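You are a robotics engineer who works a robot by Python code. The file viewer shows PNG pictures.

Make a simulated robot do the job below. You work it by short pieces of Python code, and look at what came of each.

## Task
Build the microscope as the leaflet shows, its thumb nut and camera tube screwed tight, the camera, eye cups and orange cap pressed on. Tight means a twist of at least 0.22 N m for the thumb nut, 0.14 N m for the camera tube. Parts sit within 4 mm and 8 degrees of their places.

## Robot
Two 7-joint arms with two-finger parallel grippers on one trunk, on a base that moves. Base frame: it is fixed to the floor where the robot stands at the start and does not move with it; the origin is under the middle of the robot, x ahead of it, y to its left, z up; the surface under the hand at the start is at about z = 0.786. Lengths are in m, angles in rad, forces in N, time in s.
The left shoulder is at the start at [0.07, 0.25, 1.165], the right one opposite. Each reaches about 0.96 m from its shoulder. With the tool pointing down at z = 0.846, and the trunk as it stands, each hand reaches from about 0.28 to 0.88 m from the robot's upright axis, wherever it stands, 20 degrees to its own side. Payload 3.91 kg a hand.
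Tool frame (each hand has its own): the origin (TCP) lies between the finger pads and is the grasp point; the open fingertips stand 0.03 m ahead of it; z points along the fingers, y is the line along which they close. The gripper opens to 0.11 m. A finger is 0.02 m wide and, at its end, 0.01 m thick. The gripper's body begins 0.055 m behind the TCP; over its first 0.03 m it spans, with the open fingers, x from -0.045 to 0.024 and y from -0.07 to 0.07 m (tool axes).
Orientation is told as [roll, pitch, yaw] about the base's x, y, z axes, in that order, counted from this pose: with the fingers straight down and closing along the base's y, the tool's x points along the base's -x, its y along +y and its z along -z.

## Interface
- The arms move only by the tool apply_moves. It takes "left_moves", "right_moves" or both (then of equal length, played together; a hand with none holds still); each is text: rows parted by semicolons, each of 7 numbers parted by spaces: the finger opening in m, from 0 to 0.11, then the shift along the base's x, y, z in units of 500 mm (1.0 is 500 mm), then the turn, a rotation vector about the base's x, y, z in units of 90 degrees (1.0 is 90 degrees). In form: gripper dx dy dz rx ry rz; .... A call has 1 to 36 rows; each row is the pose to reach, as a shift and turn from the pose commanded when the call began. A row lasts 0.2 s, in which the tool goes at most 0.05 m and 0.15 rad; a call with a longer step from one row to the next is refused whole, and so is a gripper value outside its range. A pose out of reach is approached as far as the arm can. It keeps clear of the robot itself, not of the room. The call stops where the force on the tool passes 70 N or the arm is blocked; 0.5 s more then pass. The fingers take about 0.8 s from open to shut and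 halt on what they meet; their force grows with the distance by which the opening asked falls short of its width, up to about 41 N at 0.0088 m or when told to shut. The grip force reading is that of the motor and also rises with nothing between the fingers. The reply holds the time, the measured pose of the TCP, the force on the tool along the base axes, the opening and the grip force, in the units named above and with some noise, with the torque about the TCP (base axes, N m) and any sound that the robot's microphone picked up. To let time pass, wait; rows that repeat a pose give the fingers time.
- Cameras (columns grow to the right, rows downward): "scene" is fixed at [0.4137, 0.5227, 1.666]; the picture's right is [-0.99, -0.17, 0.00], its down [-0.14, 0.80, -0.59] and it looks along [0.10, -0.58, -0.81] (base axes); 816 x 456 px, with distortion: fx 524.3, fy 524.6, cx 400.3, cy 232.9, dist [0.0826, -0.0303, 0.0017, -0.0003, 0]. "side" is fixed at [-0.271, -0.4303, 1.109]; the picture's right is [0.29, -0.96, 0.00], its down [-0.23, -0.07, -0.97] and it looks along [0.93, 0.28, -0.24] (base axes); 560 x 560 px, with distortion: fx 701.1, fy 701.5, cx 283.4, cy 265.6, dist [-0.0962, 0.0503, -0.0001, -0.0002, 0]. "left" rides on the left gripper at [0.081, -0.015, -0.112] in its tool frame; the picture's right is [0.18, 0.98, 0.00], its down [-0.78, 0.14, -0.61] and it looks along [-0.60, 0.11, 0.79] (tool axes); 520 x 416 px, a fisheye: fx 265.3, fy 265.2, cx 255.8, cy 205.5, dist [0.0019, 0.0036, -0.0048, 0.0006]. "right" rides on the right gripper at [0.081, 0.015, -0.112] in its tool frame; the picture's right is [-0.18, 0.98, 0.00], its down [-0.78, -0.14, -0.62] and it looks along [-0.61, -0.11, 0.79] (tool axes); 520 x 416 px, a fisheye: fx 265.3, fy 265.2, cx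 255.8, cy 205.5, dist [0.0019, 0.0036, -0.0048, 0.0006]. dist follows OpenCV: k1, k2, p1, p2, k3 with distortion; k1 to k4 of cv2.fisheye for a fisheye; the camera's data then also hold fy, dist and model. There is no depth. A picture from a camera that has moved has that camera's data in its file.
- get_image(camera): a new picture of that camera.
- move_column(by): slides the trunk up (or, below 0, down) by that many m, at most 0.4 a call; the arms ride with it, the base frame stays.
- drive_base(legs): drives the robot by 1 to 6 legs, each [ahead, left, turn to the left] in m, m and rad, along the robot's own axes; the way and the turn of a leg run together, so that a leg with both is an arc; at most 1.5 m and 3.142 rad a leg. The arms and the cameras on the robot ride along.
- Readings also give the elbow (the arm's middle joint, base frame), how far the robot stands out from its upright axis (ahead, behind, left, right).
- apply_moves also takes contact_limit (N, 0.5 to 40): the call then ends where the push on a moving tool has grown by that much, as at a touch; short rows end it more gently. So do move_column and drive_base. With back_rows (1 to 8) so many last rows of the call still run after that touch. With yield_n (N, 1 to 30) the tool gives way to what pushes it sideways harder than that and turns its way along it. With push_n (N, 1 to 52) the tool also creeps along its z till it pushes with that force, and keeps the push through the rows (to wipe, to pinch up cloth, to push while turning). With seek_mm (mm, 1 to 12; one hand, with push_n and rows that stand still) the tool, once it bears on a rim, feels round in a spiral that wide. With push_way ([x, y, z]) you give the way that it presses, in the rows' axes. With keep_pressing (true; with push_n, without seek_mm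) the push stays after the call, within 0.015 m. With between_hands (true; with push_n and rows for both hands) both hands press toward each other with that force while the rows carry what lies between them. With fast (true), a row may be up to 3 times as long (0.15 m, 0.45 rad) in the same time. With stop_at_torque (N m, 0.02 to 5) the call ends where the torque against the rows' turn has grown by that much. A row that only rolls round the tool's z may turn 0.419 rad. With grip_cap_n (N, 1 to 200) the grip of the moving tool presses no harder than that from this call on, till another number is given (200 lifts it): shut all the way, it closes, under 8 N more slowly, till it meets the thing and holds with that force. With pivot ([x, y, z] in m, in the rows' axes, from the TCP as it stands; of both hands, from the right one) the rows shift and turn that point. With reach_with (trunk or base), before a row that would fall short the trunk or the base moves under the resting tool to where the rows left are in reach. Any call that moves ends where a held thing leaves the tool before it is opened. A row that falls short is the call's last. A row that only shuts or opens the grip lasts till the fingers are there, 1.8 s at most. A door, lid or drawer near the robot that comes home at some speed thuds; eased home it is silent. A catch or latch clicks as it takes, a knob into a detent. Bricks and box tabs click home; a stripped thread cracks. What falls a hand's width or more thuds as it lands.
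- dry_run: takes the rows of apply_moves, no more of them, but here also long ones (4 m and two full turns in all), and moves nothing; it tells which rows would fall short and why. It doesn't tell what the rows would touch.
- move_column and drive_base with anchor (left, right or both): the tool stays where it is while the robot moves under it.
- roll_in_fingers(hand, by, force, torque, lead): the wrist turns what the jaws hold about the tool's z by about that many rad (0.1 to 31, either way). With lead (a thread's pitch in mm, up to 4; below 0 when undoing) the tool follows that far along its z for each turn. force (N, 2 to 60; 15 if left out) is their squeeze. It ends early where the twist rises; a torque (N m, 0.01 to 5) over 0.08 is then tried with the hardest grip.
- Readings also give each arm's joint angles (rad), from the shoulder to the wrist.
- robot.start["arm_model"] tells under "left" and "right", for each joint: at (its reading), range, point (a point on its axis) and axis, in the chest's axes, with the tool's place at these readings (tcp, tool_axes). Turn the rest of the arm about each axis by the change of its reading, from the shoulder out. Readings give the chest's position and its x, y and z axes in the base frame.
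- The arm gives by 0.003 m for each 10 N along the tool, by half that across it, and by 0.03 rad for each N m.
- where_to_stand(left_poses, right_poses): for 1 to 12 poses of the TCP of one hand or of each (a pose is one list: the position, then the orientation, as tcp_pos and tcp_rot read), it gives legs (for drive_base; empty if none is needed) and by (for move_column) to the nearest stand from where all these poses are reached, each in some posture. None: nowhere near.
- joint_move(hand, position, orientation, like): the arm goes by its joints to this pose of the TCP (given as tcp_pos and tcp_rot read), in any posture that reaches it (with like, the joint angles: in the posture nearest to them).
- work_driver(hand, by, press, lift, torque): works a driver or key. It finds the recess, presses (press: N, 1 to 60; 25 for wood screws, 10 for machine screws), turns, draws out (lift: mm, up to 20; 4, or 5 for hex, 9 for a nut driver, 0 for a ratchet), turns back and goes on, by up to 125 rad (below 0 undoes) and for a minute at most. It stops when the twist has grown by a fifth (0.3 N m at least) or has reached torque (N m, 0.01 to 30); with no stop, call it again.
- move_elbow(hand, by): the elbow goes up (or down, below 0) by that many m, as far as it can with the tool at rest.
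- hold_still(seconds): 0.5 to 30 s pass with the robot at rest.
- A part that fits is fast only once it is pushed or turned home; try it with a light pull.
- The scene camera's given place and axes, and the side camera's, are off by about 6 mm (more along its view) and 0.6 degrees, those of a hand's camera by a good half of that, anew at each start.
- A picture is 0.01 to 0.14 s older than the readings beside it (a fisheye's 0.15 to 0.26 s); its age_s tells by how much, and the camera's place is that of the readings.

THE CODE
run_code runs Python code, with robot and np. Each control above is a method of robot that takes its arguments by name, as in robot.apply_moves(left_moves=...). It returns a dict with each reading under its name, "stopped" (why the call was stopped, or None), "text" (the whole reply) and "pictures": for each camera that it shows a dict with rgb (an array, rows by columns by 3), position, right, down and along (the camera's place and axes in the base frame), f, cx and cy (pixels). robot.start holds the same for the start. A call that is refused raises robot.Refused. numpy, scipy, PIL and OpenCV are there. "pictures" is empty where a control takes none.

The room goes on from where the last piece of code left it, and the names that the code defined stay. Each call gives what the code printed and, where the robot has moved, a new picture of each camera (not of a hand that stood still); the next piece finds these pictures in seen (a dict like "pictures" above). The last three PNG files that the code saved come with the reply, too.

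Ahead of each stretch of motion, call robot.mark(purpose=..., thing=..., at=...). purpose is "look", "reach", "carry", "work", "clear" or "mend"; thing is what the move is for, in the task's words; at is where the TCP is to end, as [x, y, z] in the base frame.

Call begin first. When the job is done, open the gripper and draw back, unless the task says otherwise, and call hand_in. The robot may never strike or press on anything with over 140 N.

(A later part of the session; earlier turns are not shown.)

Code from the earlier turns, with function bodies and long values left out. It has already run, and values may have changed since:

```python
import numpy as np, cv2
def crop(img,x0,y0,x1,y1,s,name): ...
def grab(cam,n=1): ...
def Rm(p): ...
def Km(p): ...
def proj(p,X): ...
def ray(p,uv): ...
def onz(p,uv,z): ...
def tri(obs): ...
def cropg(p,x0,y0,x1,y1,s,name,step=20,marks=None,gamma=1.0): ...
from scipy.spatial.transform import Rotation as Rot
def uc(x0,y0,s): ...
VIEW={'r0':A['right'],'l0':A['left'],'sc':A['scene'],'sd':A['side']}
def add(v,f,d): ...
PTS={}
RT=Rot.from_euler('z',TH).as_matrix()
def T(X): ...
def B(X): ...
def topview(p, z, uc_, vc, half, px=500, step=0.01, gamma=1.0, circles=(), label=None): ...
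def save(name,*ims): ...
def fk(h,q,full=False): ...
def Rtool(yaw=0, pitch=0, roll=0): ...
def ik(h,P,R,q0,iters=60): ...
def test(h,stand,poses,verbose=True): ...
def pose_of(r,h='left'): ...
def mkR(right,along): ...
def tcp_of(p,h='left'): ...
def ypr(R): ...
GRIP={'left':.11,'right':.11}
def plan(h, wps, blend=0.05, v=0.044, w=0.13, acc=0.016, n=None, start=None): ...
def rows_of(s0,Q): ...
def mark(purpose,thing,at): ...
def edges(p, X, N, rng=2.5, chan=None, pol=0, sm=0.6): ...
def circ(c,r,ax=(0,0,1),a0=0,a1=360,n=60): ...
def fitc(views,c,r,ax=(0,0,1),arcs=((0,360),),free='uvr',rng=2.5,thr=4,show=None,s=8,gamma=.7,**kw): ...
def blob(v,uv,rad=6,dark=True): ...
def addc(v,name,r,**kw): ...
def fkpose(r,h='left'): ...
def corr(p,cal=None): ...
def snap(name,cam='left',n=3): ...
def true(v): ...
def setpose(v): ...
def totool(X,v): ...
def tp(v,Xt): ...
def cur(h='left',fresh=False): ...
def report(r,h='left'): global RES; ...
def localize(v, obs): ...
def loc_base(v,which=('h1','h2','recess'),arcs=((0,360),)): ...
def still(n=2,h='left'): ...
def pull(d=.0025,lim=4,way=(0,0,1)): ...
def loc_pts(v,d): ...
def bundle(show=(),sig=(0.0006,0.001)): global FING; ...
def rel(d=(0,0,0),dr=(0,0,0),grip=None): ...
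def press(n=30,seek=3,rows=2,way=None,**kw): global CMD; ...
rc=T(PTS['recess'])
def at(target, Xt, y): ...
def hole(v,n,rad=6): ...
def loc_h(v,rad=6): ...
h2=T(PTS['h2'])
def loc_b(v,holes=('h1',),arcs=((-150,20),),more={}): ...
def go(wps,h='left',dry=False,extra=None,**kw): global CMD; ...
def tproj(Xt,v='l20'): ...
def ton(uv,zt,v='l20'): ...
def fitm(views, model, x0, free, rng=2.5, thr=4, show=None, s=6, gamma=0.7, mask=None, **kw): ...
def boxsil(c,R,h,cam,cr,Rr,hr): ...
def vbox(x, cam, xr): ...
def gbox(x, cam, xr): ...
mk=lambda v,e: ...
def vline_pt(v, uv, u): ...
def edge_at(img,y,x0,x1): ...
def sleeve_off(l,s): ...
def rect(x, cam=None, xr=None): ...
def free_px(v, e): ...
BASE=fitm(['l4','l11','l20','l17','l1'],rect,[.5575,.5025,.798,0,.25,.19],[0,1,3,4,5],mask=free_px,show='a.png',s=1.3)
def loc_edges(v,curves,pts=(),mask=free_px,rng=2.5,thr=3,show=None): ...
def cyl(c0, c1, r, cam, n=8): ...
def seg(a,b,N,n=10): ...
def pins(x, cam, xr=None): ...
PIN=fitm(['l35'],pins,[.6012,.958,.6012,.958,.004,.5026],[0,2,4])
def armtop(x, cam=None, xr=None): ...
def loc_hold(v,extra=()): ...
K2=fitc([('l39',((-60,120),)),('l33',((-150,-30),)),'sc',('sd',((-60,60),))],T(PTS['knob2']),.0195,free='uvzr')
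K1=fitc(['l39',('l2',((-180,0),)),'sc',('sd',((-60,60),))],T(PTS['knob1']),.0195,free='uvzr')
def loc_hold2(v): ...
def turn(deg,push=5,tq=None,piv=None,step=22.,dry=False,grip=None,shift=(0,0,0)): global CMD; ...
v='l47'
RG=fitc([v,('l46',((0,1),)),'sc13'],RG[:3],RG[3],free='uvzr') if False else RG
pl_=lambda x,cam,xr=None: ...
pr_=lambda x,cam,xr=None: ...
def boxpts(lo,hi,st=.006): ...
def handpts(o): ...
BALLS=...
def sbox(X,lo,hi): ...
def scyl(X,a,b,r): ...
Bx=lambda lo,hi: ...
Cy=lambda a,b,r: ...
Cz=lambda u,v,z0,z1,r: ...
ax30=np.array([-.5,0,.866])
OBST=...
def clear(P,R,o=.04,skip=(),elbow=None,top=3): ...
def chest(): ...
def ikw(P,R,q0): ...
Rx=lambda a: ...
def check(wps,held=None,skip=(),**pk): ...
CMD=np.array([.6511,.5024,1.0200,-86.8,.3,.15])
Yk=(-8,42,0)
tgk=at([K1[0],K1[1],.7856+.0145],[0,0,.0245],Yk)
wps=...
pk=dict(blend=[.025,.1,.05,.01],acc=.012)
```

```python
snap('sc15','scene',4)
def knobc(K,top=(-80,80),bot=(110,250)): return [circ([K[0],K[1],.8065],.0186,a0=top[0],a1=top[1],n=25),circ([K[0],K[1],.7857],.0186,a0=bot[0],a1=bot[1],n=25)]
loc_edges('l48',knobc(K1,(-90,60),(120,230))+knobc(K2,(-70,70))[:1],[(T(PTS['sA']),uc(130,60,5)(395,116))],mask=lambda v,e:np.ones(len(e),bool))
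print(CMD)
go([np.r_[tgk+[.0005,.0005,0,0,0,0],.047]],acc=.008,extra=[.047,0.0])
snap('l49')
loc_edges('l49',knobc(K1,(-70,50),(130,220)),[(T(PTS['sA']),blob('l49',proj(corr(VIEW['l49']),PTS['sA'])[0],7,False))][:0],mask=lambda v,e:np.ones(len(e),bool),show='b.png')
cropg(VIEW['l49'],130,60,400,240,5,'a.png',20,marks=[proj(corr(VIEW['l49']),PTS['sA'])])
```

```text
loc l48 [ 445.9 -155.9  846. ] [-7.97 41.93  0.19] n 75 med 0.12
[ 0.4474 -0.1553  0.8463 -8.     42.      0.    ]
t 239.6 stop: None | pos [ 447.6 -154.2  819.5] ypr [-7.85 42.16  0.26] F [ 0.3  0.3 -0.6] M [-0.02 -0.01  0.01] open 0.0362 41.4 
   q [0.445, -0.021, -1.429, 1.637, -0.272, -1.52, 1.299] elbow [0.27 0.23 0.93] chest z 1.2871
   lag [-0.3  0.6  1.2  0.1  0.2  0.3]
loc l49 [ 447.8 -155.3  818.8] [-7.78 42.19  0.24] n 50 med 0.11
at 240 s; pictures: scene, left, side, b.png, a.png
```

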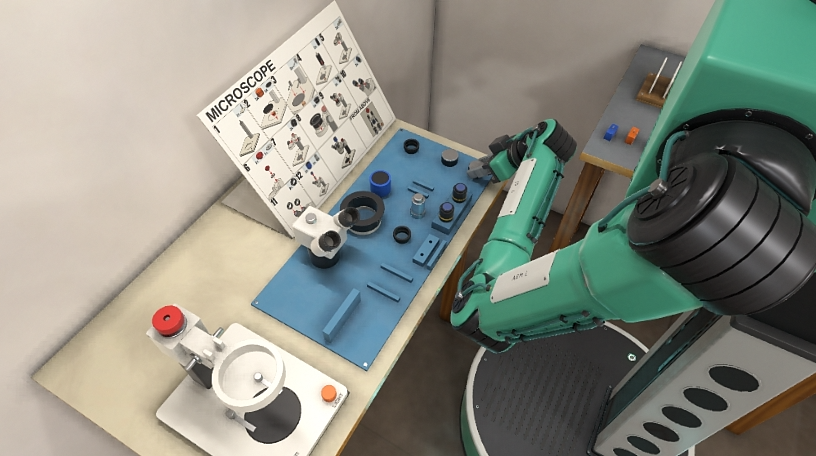

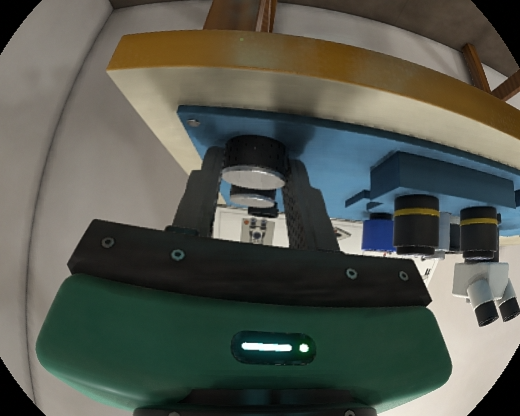

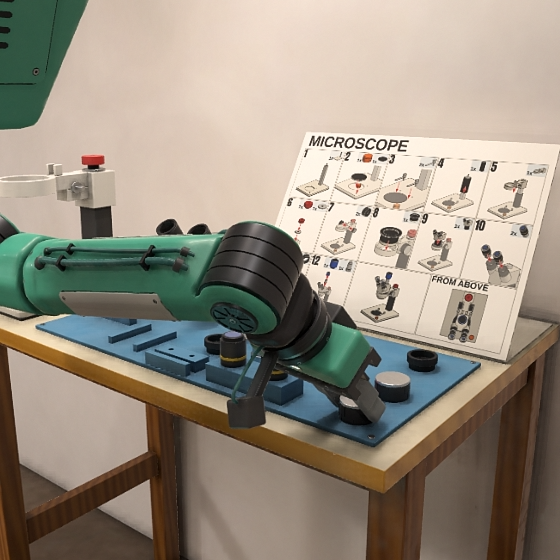

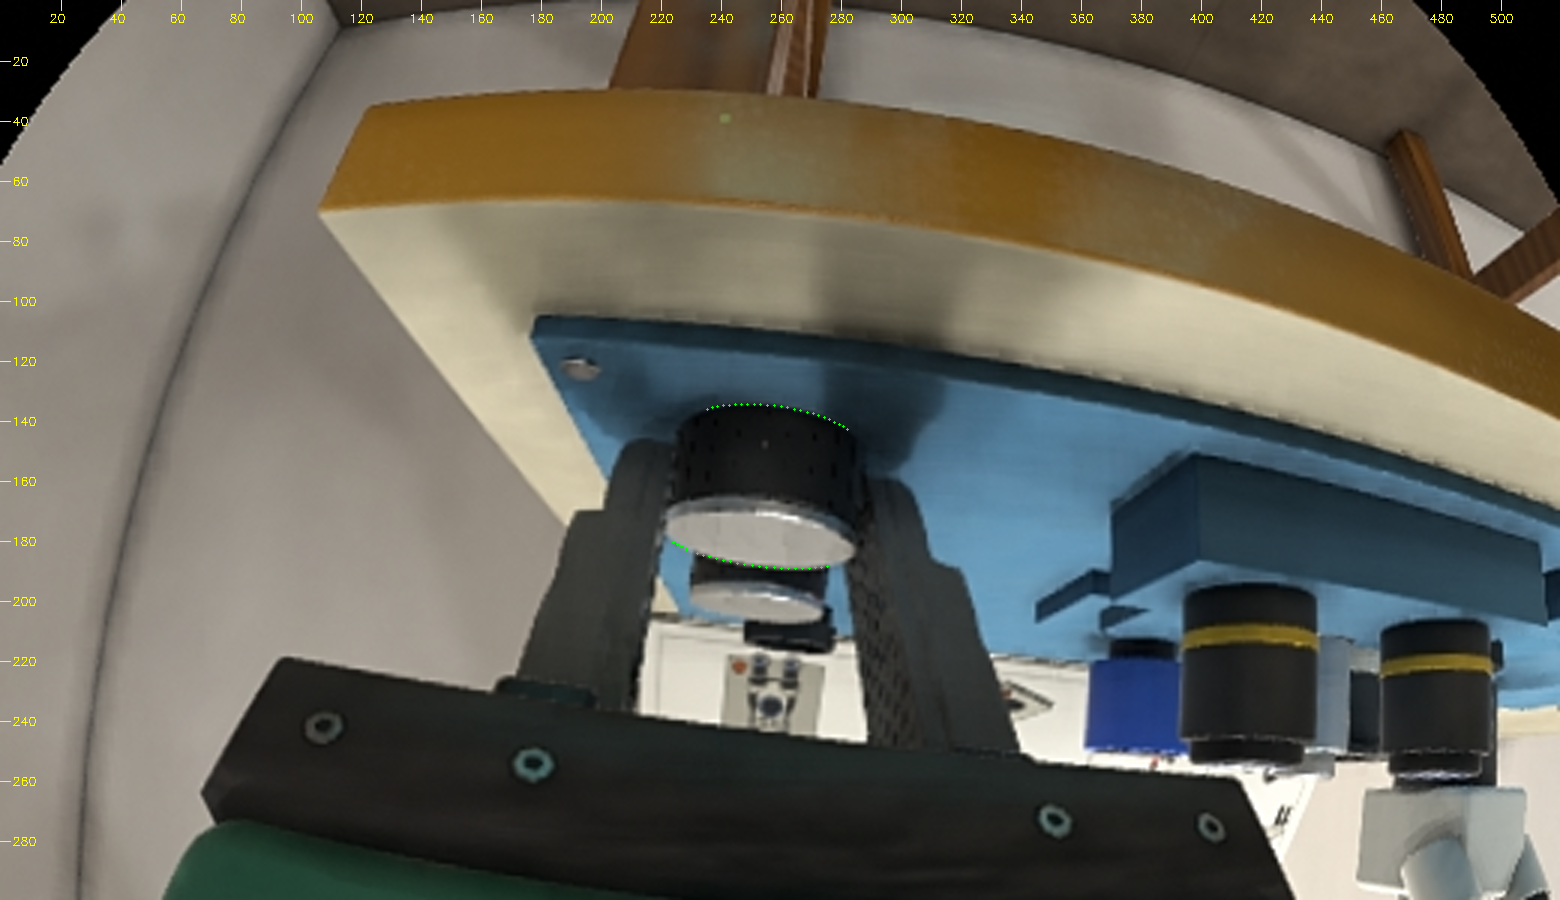

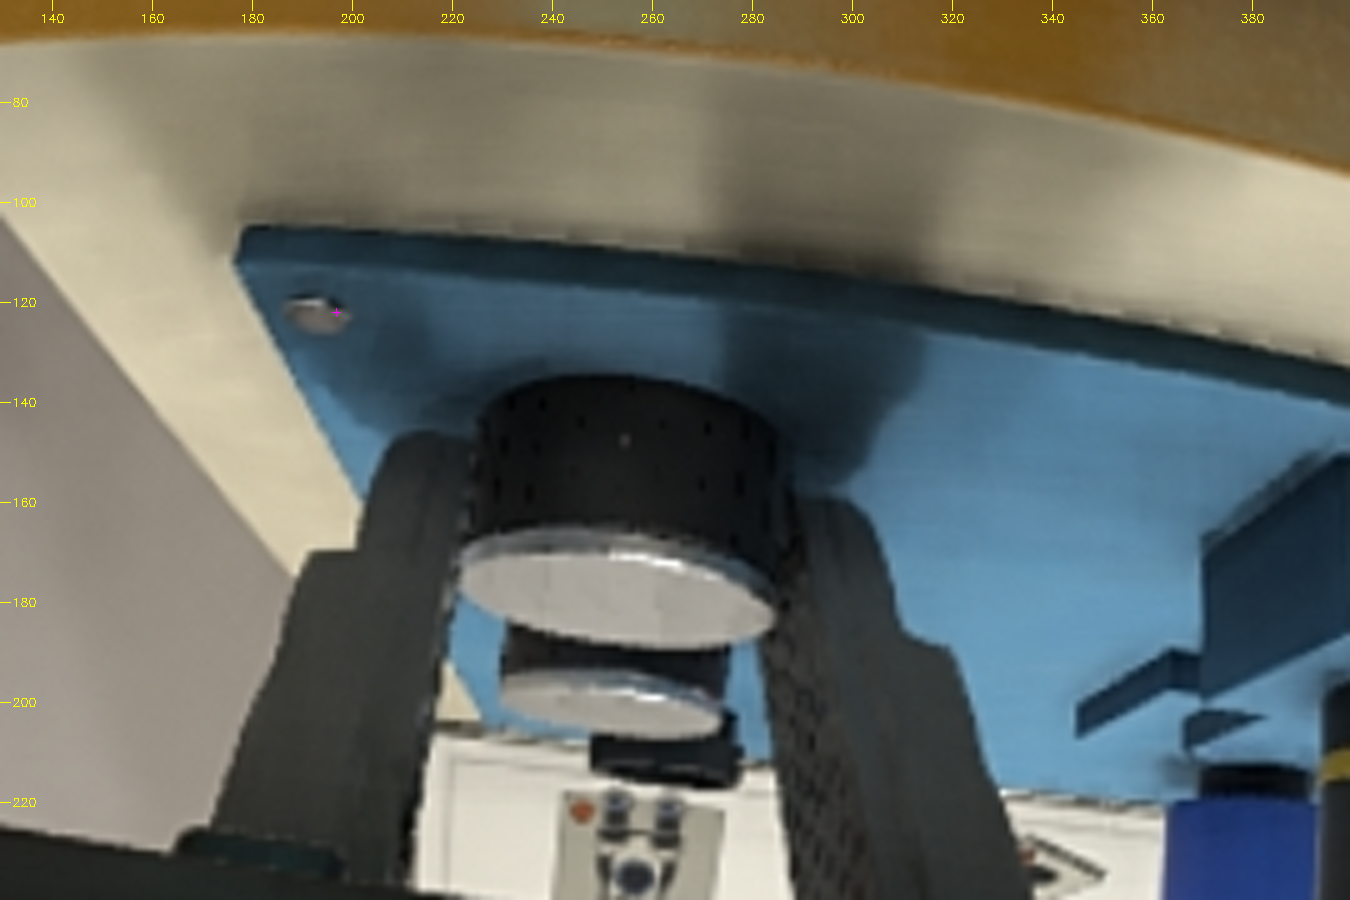

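```python
from scipy.spatial.transform import Slerp
P,R=true('l49'); KB=totool([K1[0],K1[1],.7857],'l49'); KA=R.T@[0,0,1]; y0=ypr(R); print(KB*1000,KA)
def mid(Ra,Rb,t): return ypr(Slerp([0,1],Rot.from_matrix([Ra,Rb]))(t).as_matrix())
RkR=Rx(90)@Rtool(-20,y0[1],y0[2]); pinR=np.array([.602,.4676,.9578])
tg=at(pinR-[0,.012,0],KB,ypr(RkR)); print(tg)
Ra=Rtool(*CMD[3:])
wps=[rel((0,0,.10))[:6],np.r_[.47,.12,1.0,mid(Ra,RkR,.45)],np.r_[.555,.37,.975,mid(Ra,RkR,.95)],tg-[0,.025,0,0,0,0],tg]
pk=dict(blend=[.06,.1,.05,.01],acc=.011)
held=np.vstack([circ(KB+KA*h,.019,KA,n=16)[0] for h in(0,.021)])
check(wps,held=held,skip=('k1',),**pk)
go(wps,dry=True,**pk);
```

```text
[10.3541 -0.2298 35.2211] [-0.6717  0.0042 -0.7408]
[  0.587    0.4226   0.9634 -90.7045 -48.4678  69.9986]
20 rows, joint margin 0.22 [(10, 'held', 'table', 0), (15, 'finger', 'table', 0), (19, 'held', 'block', 19), (29, 'held', 'arm', 19), (30, 'finger', 'block', 19), (31, 'held', 'k2', 0), (33, 'finger', 'arm', 19)] end q [ 0.   0.3 -0.2  2.  -0.9 -1.3 -0.7]
20 rows; every row is in reach
at 240 s; pictures: scene, side
```

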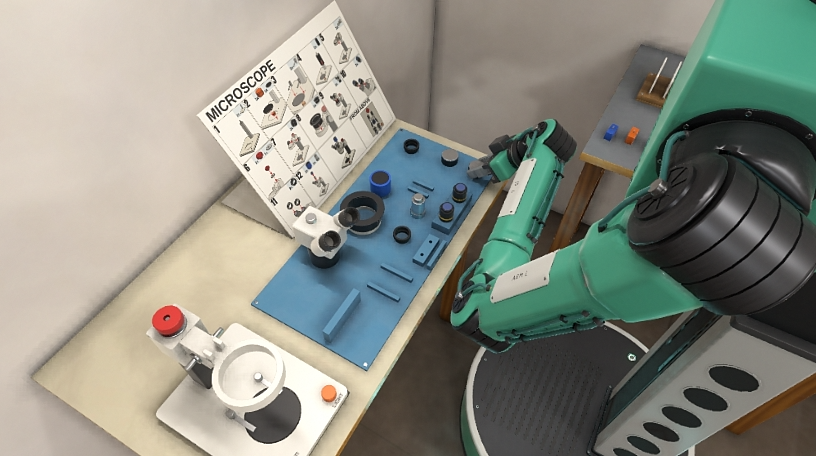

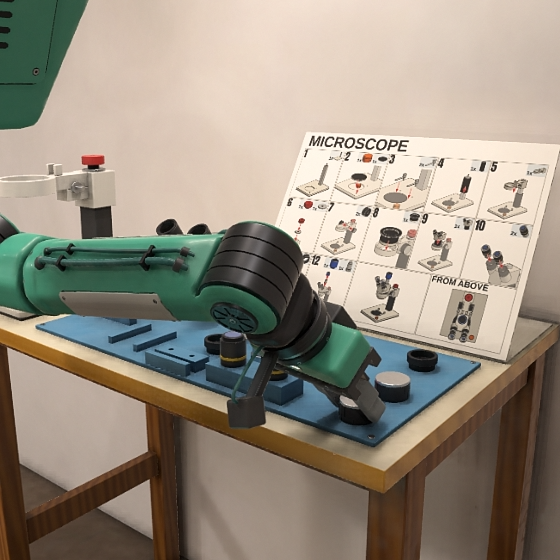

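```python
del OBST['k1']
mark('carry','focus knob',tg+[0,.029,0,0,0,0])
go(wps,extra=[0],**pk)
snap('l50',n=4); snap('sd16','side',3); snap('sc16','scene',3)
cropg(VIEW['l50'],130,20,400,240,5,'a.png',20)
save('b.png',cropg(VIEW['sd16'],30,140,150,230,7,None,10),cropg(VIEW['sc16'],170,280,270,380,7,None,10))
```

```text
t 244.1 stop: None | pos [585.9 425.1 966.9] ypr [-91.53 -49.16  70.27] F [-0.5  0.5 -0.3] M [ 0.02 -0.    0.  ] open 0.0361 41.4 
   q [0.037, 0.431, -0.278, 1.972, -0.822, -1.354, -0.616] elbow [0.13 0.42 0.92] chest z 1.2863
   lag [-1.1  2.5  3.6 -0.8 -0.7  0.3]
at 244 s; pictures: scene, left, side, a.png, b.png
```

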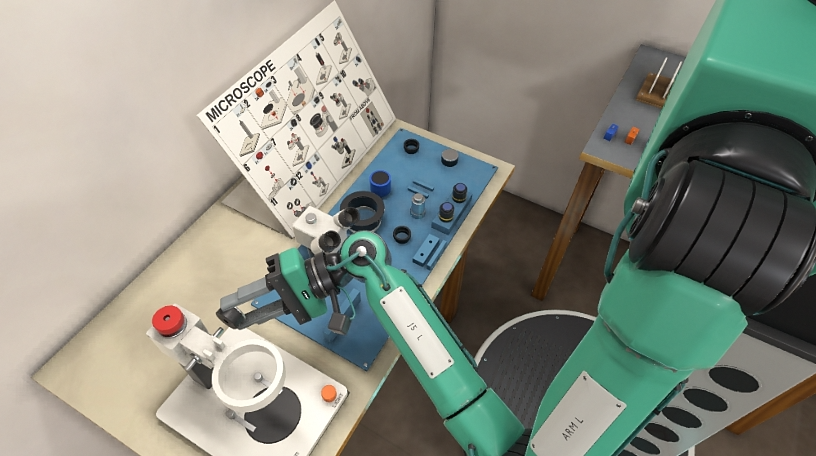

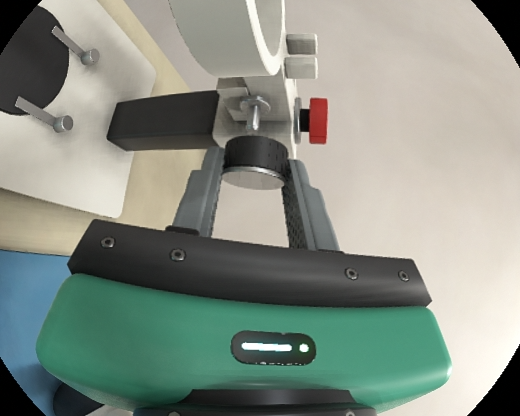

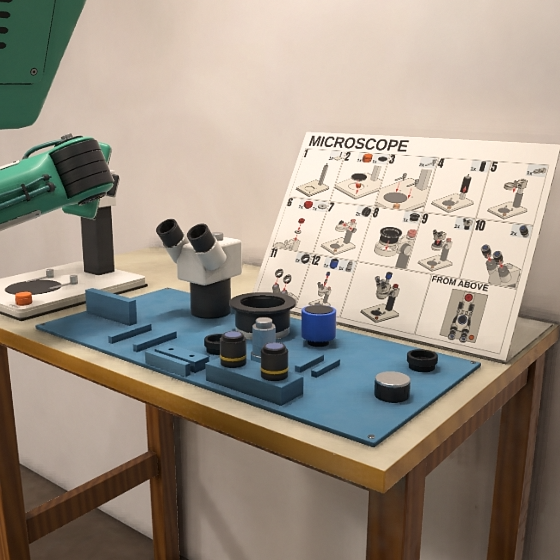

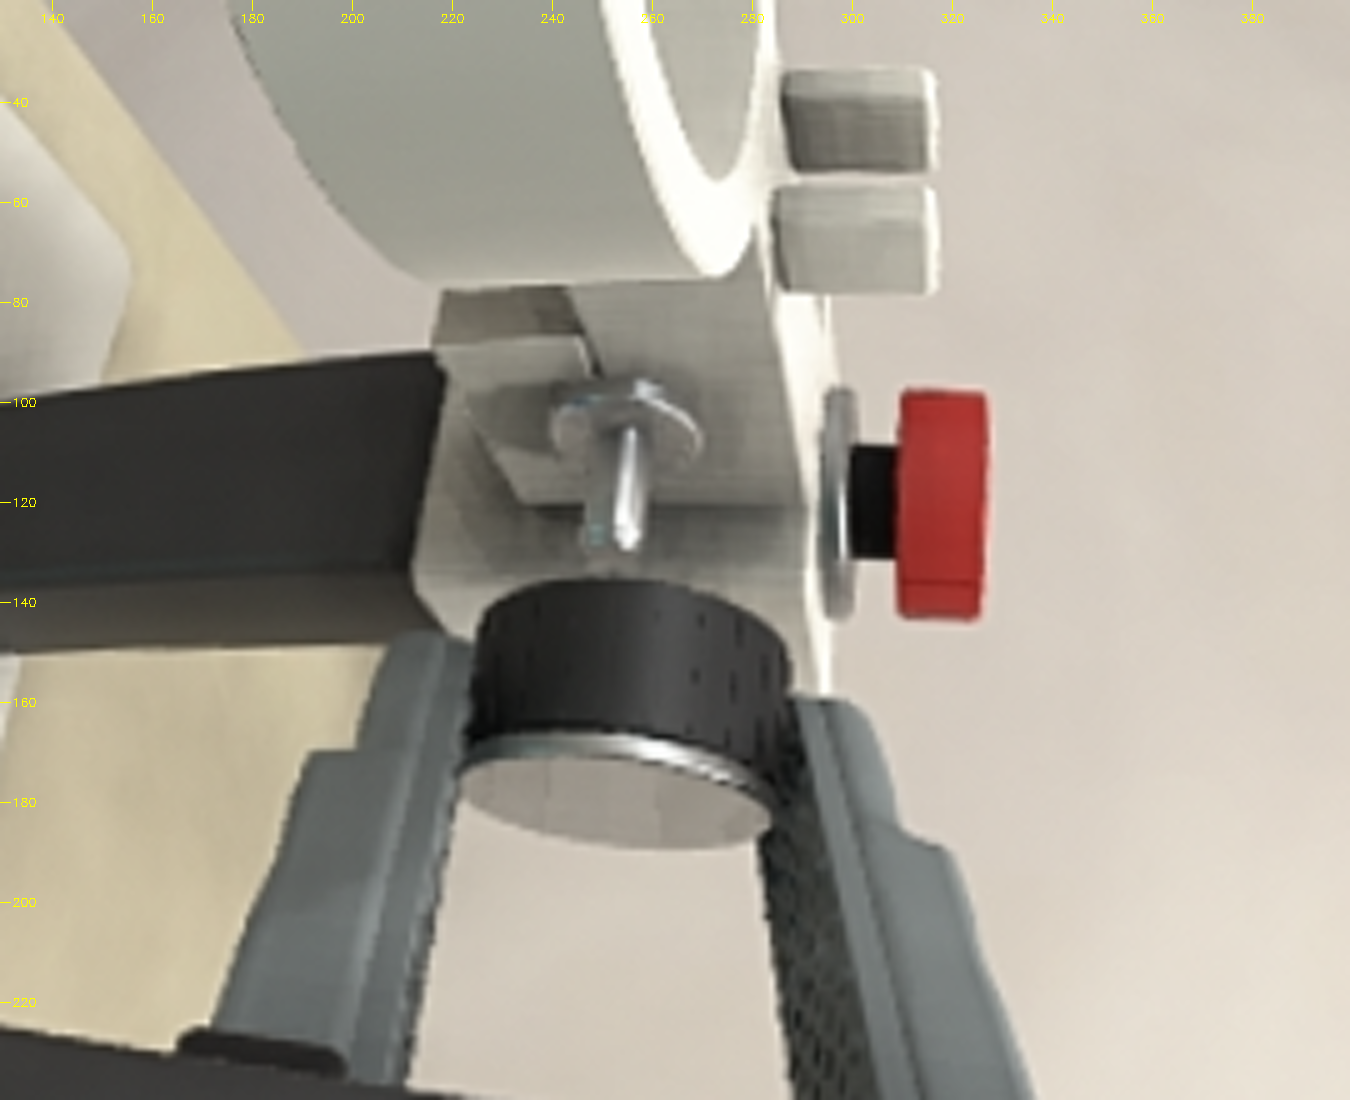

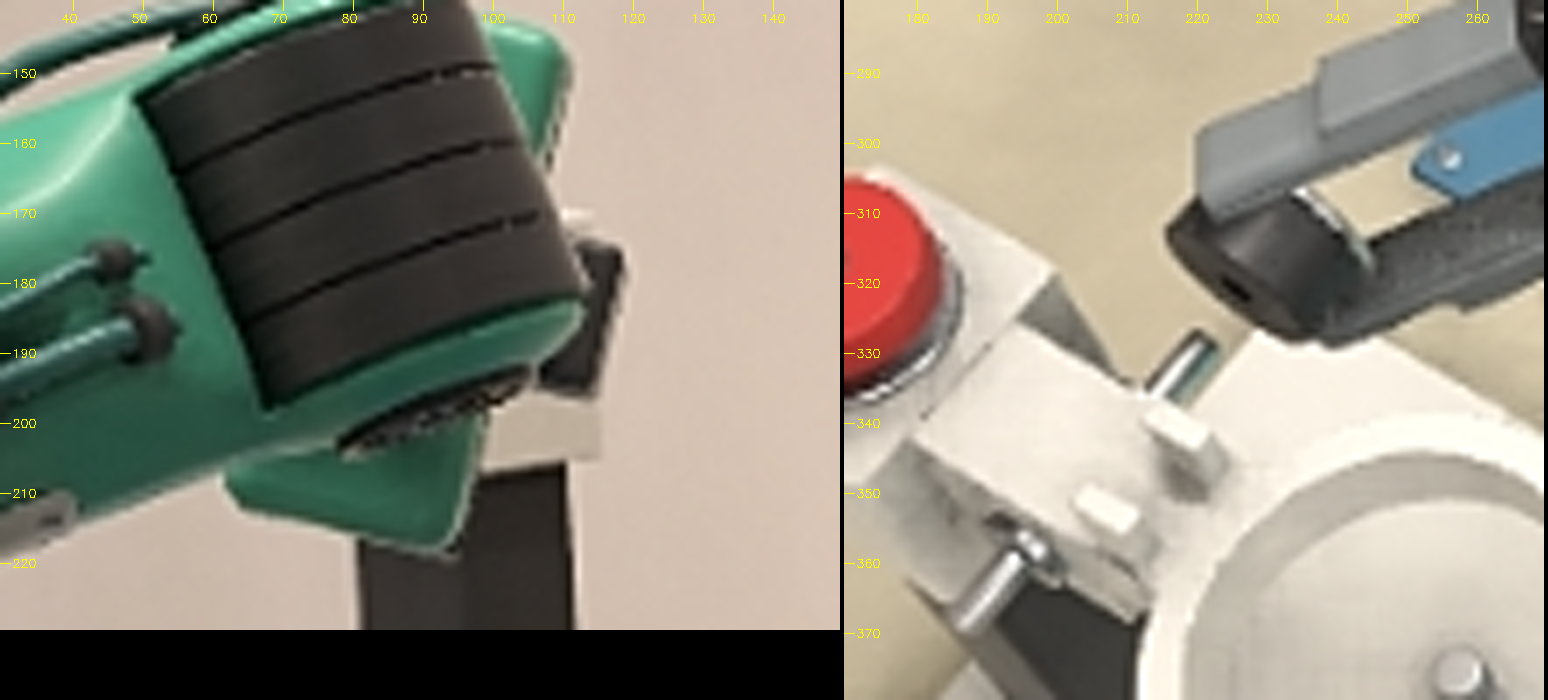

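```python
def knob_model(axis):
    def m(x,cam,xr):   # centre of the inner face
        c=x[:3]; d=cam-xr[:3]; e1=np.array([1.,0,0])-axis*axis[0]; e1/=np.linalg.norm(e1); e2=np.cross(axis,e1); a=np.degrees(np.arctan2(d@e2,d@e1))
        if d@axis>0: return [circ(c,.0186,axis,a-60,a+60,25),circ(c+axis*.0208,.0186,axis,a+120,a+240,25)]
        return [circ(c,.0186,axis,a+105,a+255,25),circ(c,.0044,axis,0,360,16)]+cyl(c+axis*.002,c+axis*.017,.0188,cam,6)
    return m
def knob_off(l,s,sg,show=None):
    P,R=true(l); ax=R@KA
    Kx=fitm([l,s],knob_model(ax),P+R@KB,[0,1,2],show=show,s=8,rng=2)
    pm=lambda x,cam,xr=None:cyl([x[0],.5026-sg*.023,x[1]],[x[0],.5026-sg*.032,x[1]],x[2],cam,10)
    Px=fitm([l,s],pm,[.602,.9578,.0039],[0,1],show=show and 'c.png',s=10,rng=2.5,thr=2)
    print('knob minus pin (u,z)',np.round((Kx[[0,2]]-Px[:2])*1000,2),'gap',(sg*(.5026-Kx[1])-.035)*1000,'axis',ax,'in tool',totool(Kx,l)*1000); return Kx,Px
Kx,Px=knob_off('l50','sc16',1,'b.png')
```

```text
model [601.1  457.62 961.78] n 94 med res 0.30
model [605.8  955.37   3.9 ] n 25 med res 0.11
knob minus pin (u,z) [-4.7   6.41] gap 9.98126437012517 axis [-0.0038 -1.     -0.0046] in tool [10.0548 -0.0312 34.8356]
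at 244 s; pictures: b.png, c.png
```

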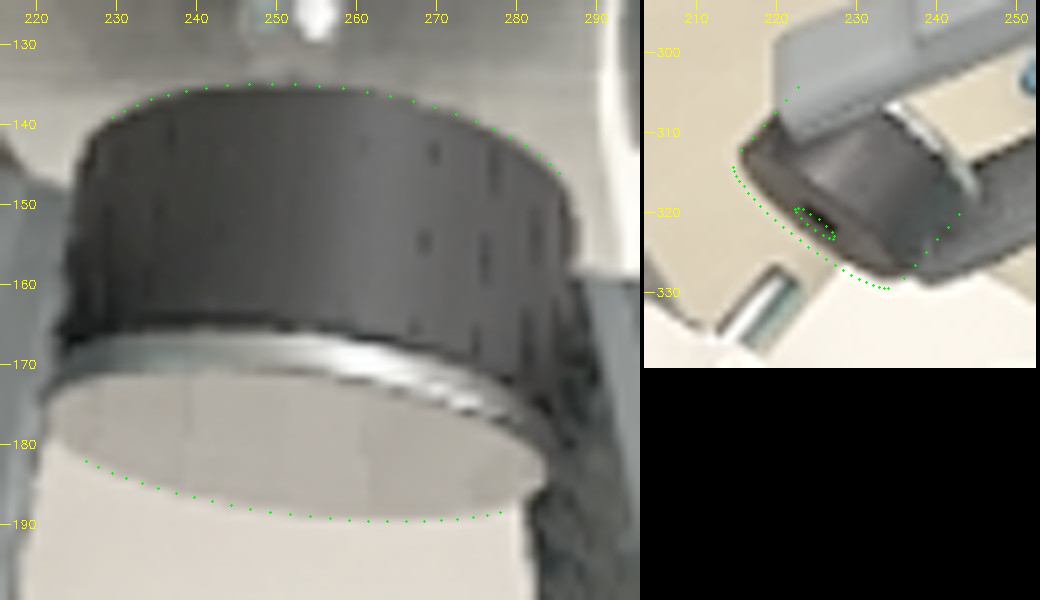

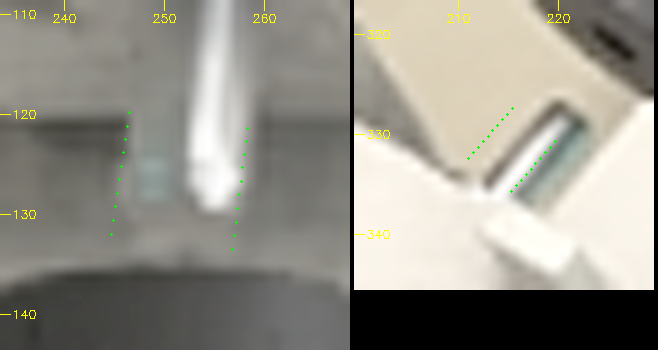

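```python
def axis_off(views,ax,ref):
    # views: (view, pixel on target axis, pixel on held part's axis); returns held minus target, across the axis
    ax=np.array(ax,float); A_=[];b=[]
    for v,pa,pb in views:
        q=corr(VIEW[v]); c=T(q['position']); d=np.array(ref)-c; d-=ax*(d@ax); D=np.linalg.norm(d); d/=D; n=np.cross(ax,d)
        an=[np.arctan2(r_@n,r_@d) for r_ in T(ray(q,[pa,pb]))]; A_.append(n); b.append((an[1]-an[0])*D); print('  ',v,'along',np.round(n,2),'%.2f mm'%(b[-1]*1000),'target off ref %.2f'%(an[0]*D*1000))
    return np.linalg.lstsq(np.array(A_+[ax]),np.r_[b,0],rcond=None)[0]
save('a.png',cropg(VIEW['sc16'],208,308,240,340,24,None,2),cropg(VIEW['l50'],232,92,276,140,16,None,4))
kt=totool(fitm(['l50'],knob_model(true('l50')[1]@KA),tp('l50',KB),[1,2]),'l50'); print(kt*1000)
print(axis_off([('sc16',(220.3,329.2),(225.7,320.9)),('l50',(251.9,125),tproj(kt,'l50'))],[0,1,0],pinR)*1000)
```

```text
model [601.07 457.65 961.61] n 50 med res 0.10
[10.0553 -0.1984 34.8796]
   sc16 along [-0.87  0.   -0.49] -2.01 mm target off ref 1.14
   l50 along [-0.27  0.   -0.96] -4.67 mm target off ref 1.21
[-0.5056  0.      4.986 ]
at 244 s; pictures: a.png
```

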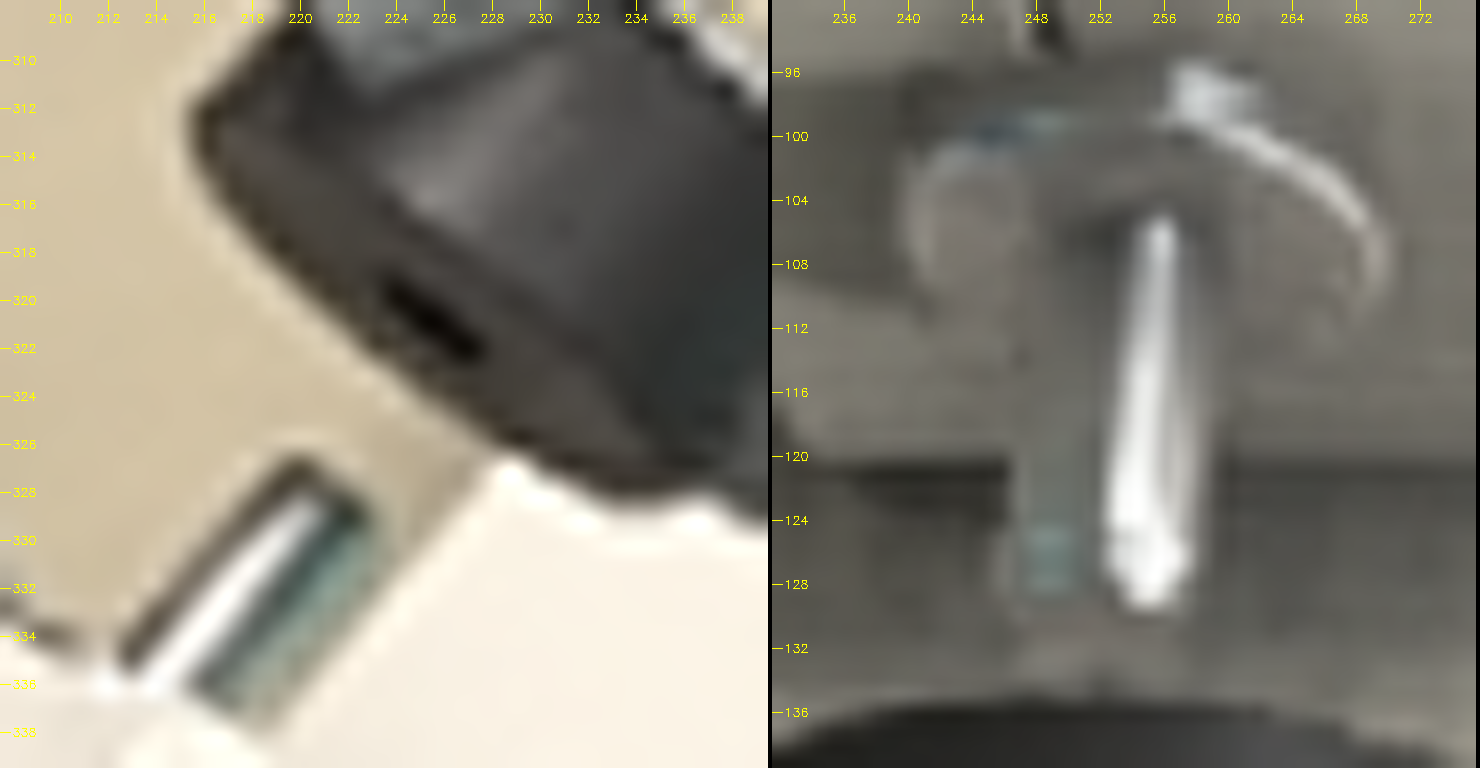

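```python
go([rel((0,.007,-.003))],n=2,extra=[0])
snap('l51',n=4); snap('sc17','scene',4)
save('a.png',cropg(VIEW['sc17'],204,308,240,344,20,None,2),cropg(VIEW['l51'],232,92,276,140,16,None,4,marks=[proj(corr(VIEW['l51']),B([tp('l51',kt-KA*t) for t in np.linspace(.008,.028,8)]))]))
```

```text
t 245.0 stop: None | pos [585.8 432.2 962.9] ypr [-91.72 -49.37  70.14] F [-0.3 -0.1 -1.1] M [-0.02 -0.01  0.03] open 0.0361 40.9 
   q [0.028, 0.442, -0.267, 1.965, -0.815, -1.339, -0.606] elbow [0.13 0.42 0.93] chest z 1.2862
   lag [-1.2  2.6  2.6 -1.  -0.9  0.1]
at 245 s; pictures: scene, left, side, a.png
```

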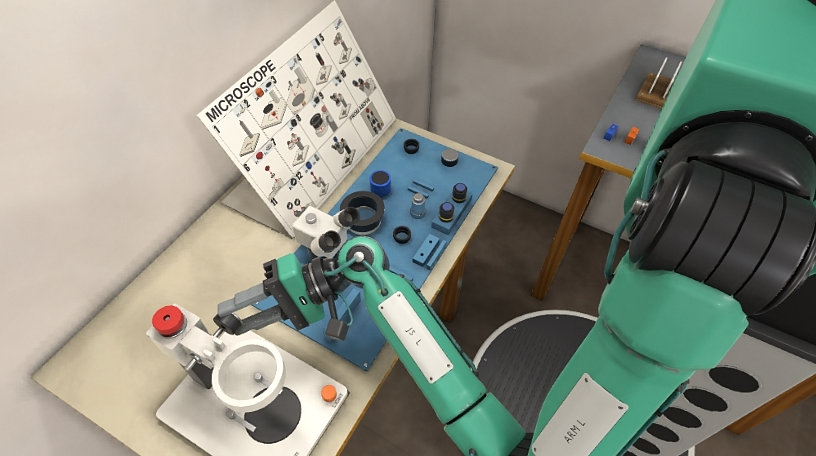

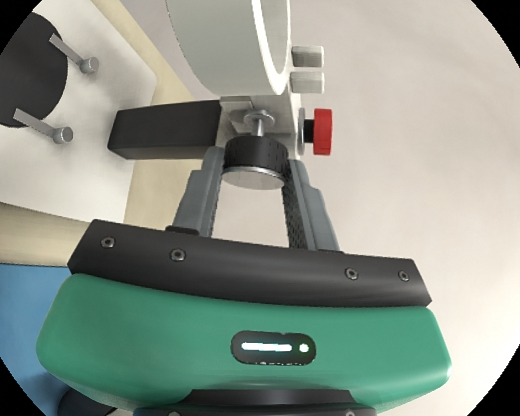

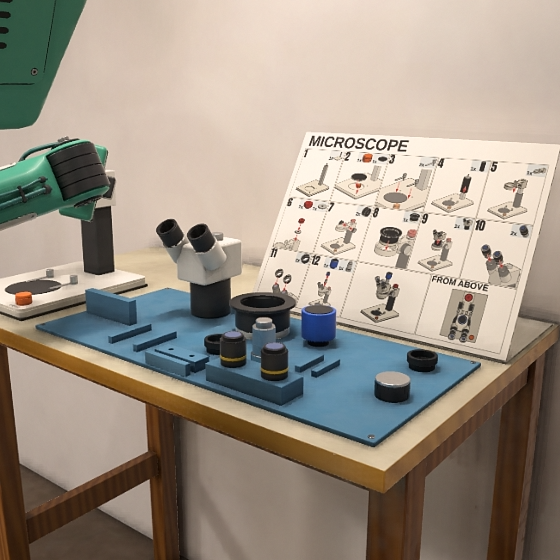

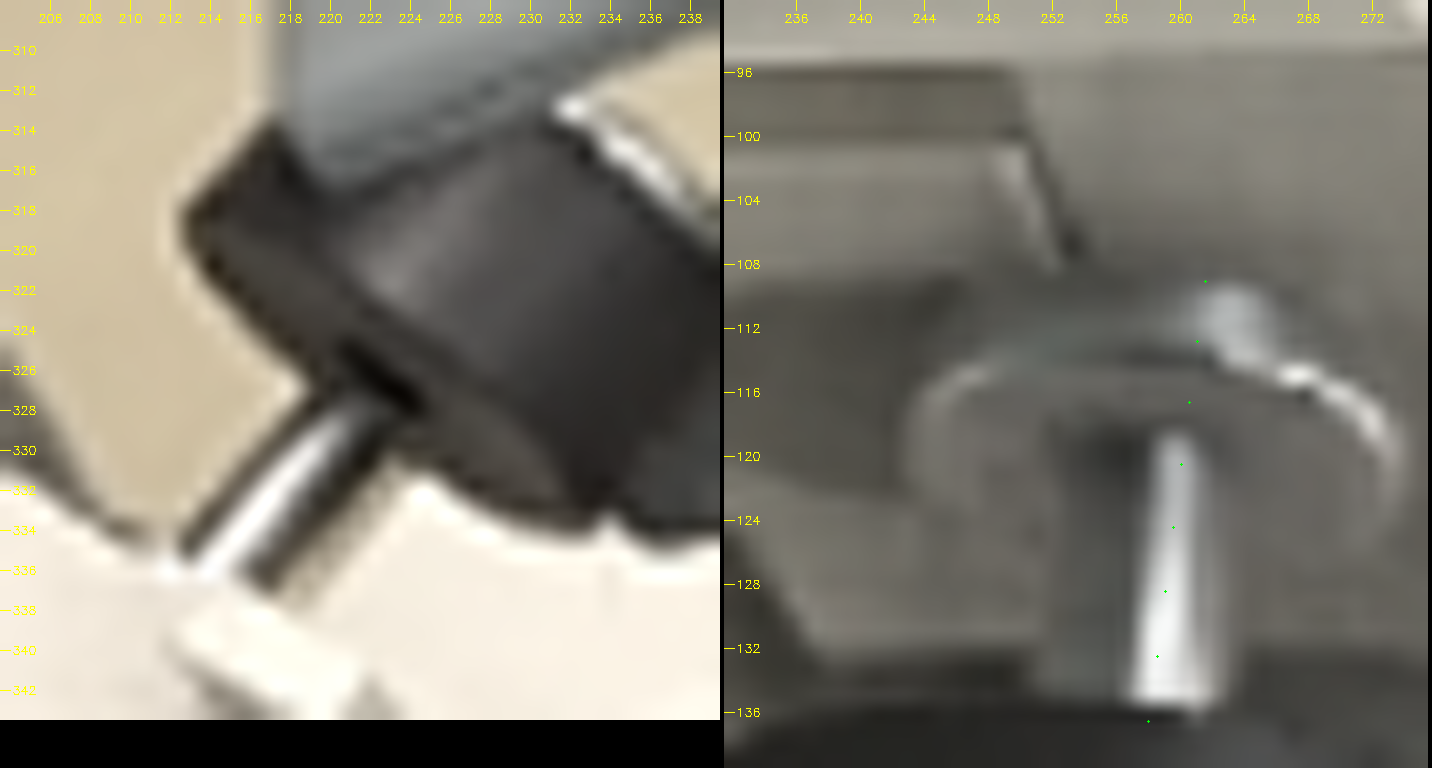

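```python
d=axis_off([('sc17',(217.7,332),(222.7,326.4)),('l51',(257.2,132),tproj(kt,'l51'))],[0,1,0],pinR); print(d*1000)
d2=axis_off([('sc17',(217.7,332),(222.7,326.4)),('l51',(258.4,120.5),tproj(kt,'l51'))],[0,1,0],pinR); print(d2*1000)
d=(d+d2)/2
assert np.linalg.norm(d)<.0025
go([rel(-d+[0,.0005,0]),rel(-d+[0,.024,0])],contact_limit=6,v=.004,blend=.0005,acc=.0015)
snap('l52'); print(tp('l52',kt)*1000)
cropg(VIEW['l52'],170,60,370,220,5,'a.png',20)
```

```text
sc17 along [-0.87  0.   -0.49] 0.13 mm target off ref 0.97
   l51 along [-0.24  0.   -0.97] -0.81 mm target off ref 1.22
[-0.7293  0.      1.0199]
   sc17 along [-0.87  0.   -0.49] 0.13 mm target off ref 0.97
   l51 along [-0.24  0.   -0.97] -0.94 mm target off ref 1.35
[-0.8154  0.      1.1725]
t 246.5 stop: stopped in row 5 (left hand): the force on the tool changed by as much as was asked; the commanded pose now lies on the row's line, as far along as the tool got | pos [589.  433.6 959.8] ypr [-91.56 -49.1   70.16] F [ 0.6 -2.4 -1.5] M [-0.05  0.02 -0.04] open 0.0361 41.1 
   q [0.03, 0.442, -0.264, 1.953, -0.813, -1.33, -0.6] elbow [0.13 0.43 0.92] chest z 1.2862
   > stopped in row 5 (left hand): the force on the tool changed by as much as was asked; the commanded pose now lies on the row's line, as far along as the tool got
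[604.1723 466.0889 954.4693]
at 247 s; pictures: scene, left, side, a.png
```

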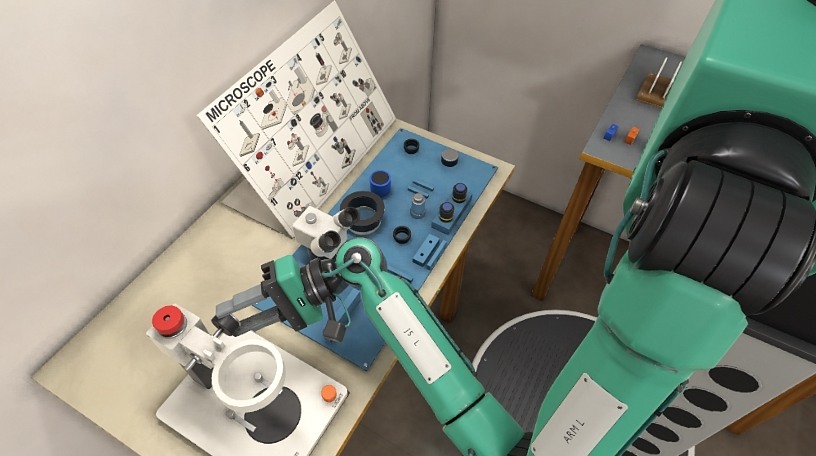

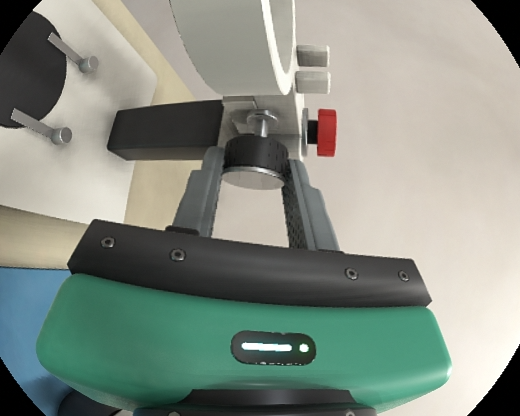

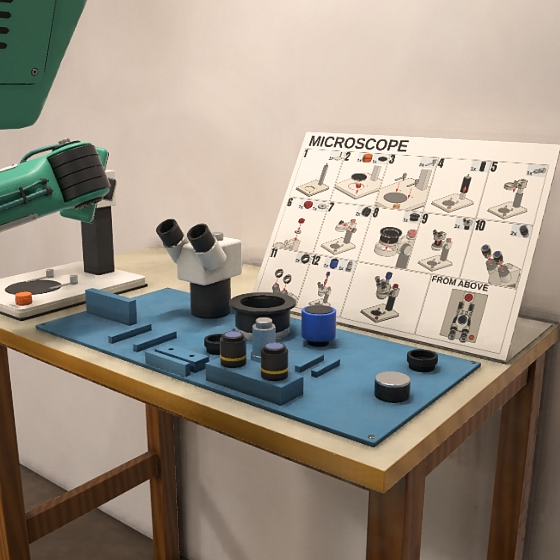

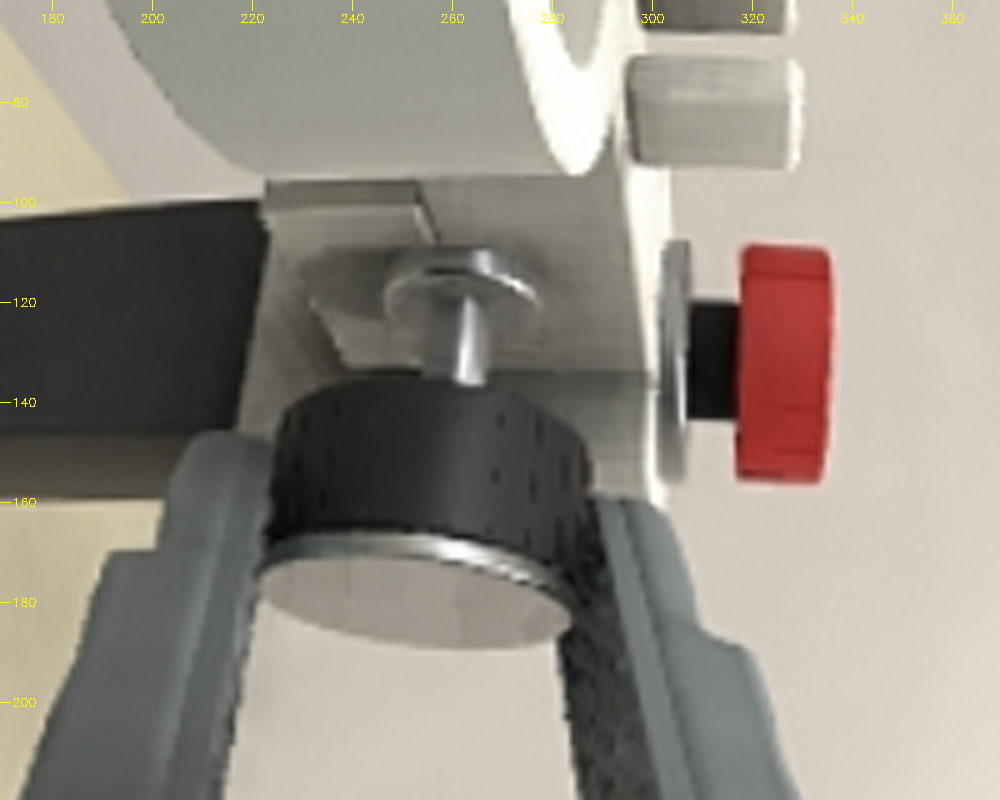

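```python
snap('sc18','scene',4); print(CMD)
save('a.png',cropg(VIEW['sc18'],204,308,240,344,20,None,2),cropg(VIEW['l52'],236,96,280,140,16,None,4,marks=[proj(corr(VIEW['l52']),B([tp('l52',kt-KA*t) for t in np.linspace(.008,.028,8)]))]))
```

```text
[  0.5878   0.4336   0.9593 -90.7045 -48.4678  69.9986]
at 247 s; pictures: a.png
```

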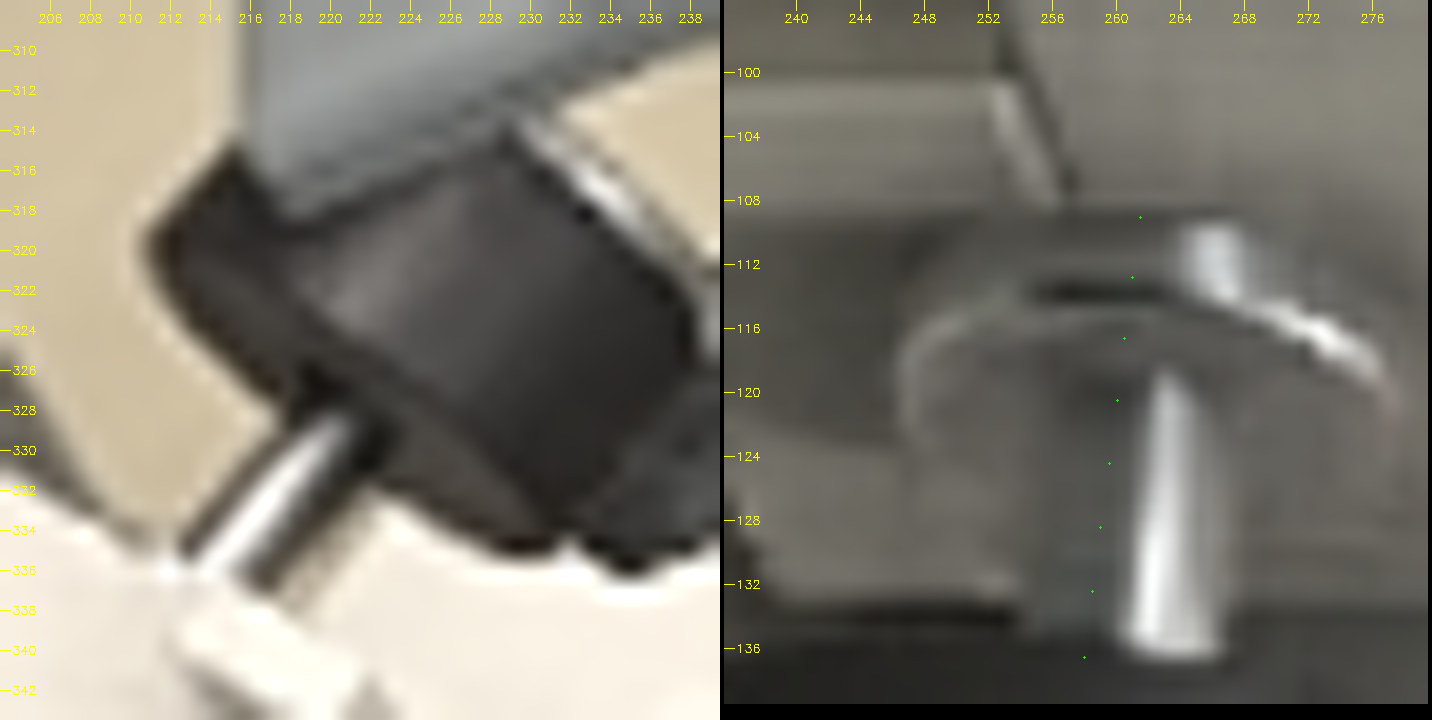

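```python
d=axis_off([('sc18',(217.7,332),(220.7,327.4)),('l52',(261.3,126),tproj(kt,'l52'))],[0,1,0],pinR); print(d*1000)
go([rel(-d+[0,-.0008,0])],n=2,extra=[0,0])
snap('l53',n=3); snap('sc19','scene',3)
save('a.png',cropg(VIEW['sc19'],204,308,240,344,20,None,2),cropg(VIEW['l53'],236,96,280,140,16,None,4,marks=[proj(corr(VIEW['l53']),B([tp('l53',kt-KA*t) for t in np.linspace(.008,.028,8)]))]))
```

```text
sc18 along [-0.87  0.   -0.49] -1.10 mm target off ref 0.97
   l52 along [-0.23  0.   -0.97] 1.24 mm target off ref 1.47
[ 2.2746  0.     -1.7985]
t 247.4 stop: None | pos [584.3 435.4 962.4] ypr [-91.6  -49.31  70.15] F [-0.7 -0.1 -0.2] M [0. 0. 0.] open 0.0361 41.1 
   q [0.024, 0.445, -0.262, 1.962, -0.813, -1.333, -0.604] elbow [0.12 0.42 0.92] chest z 1.2862
   lag [-1.3  2.6  1.4 -0.9 -0.8  0.2]
at 247 s; pictures: scene, side, a.png
```

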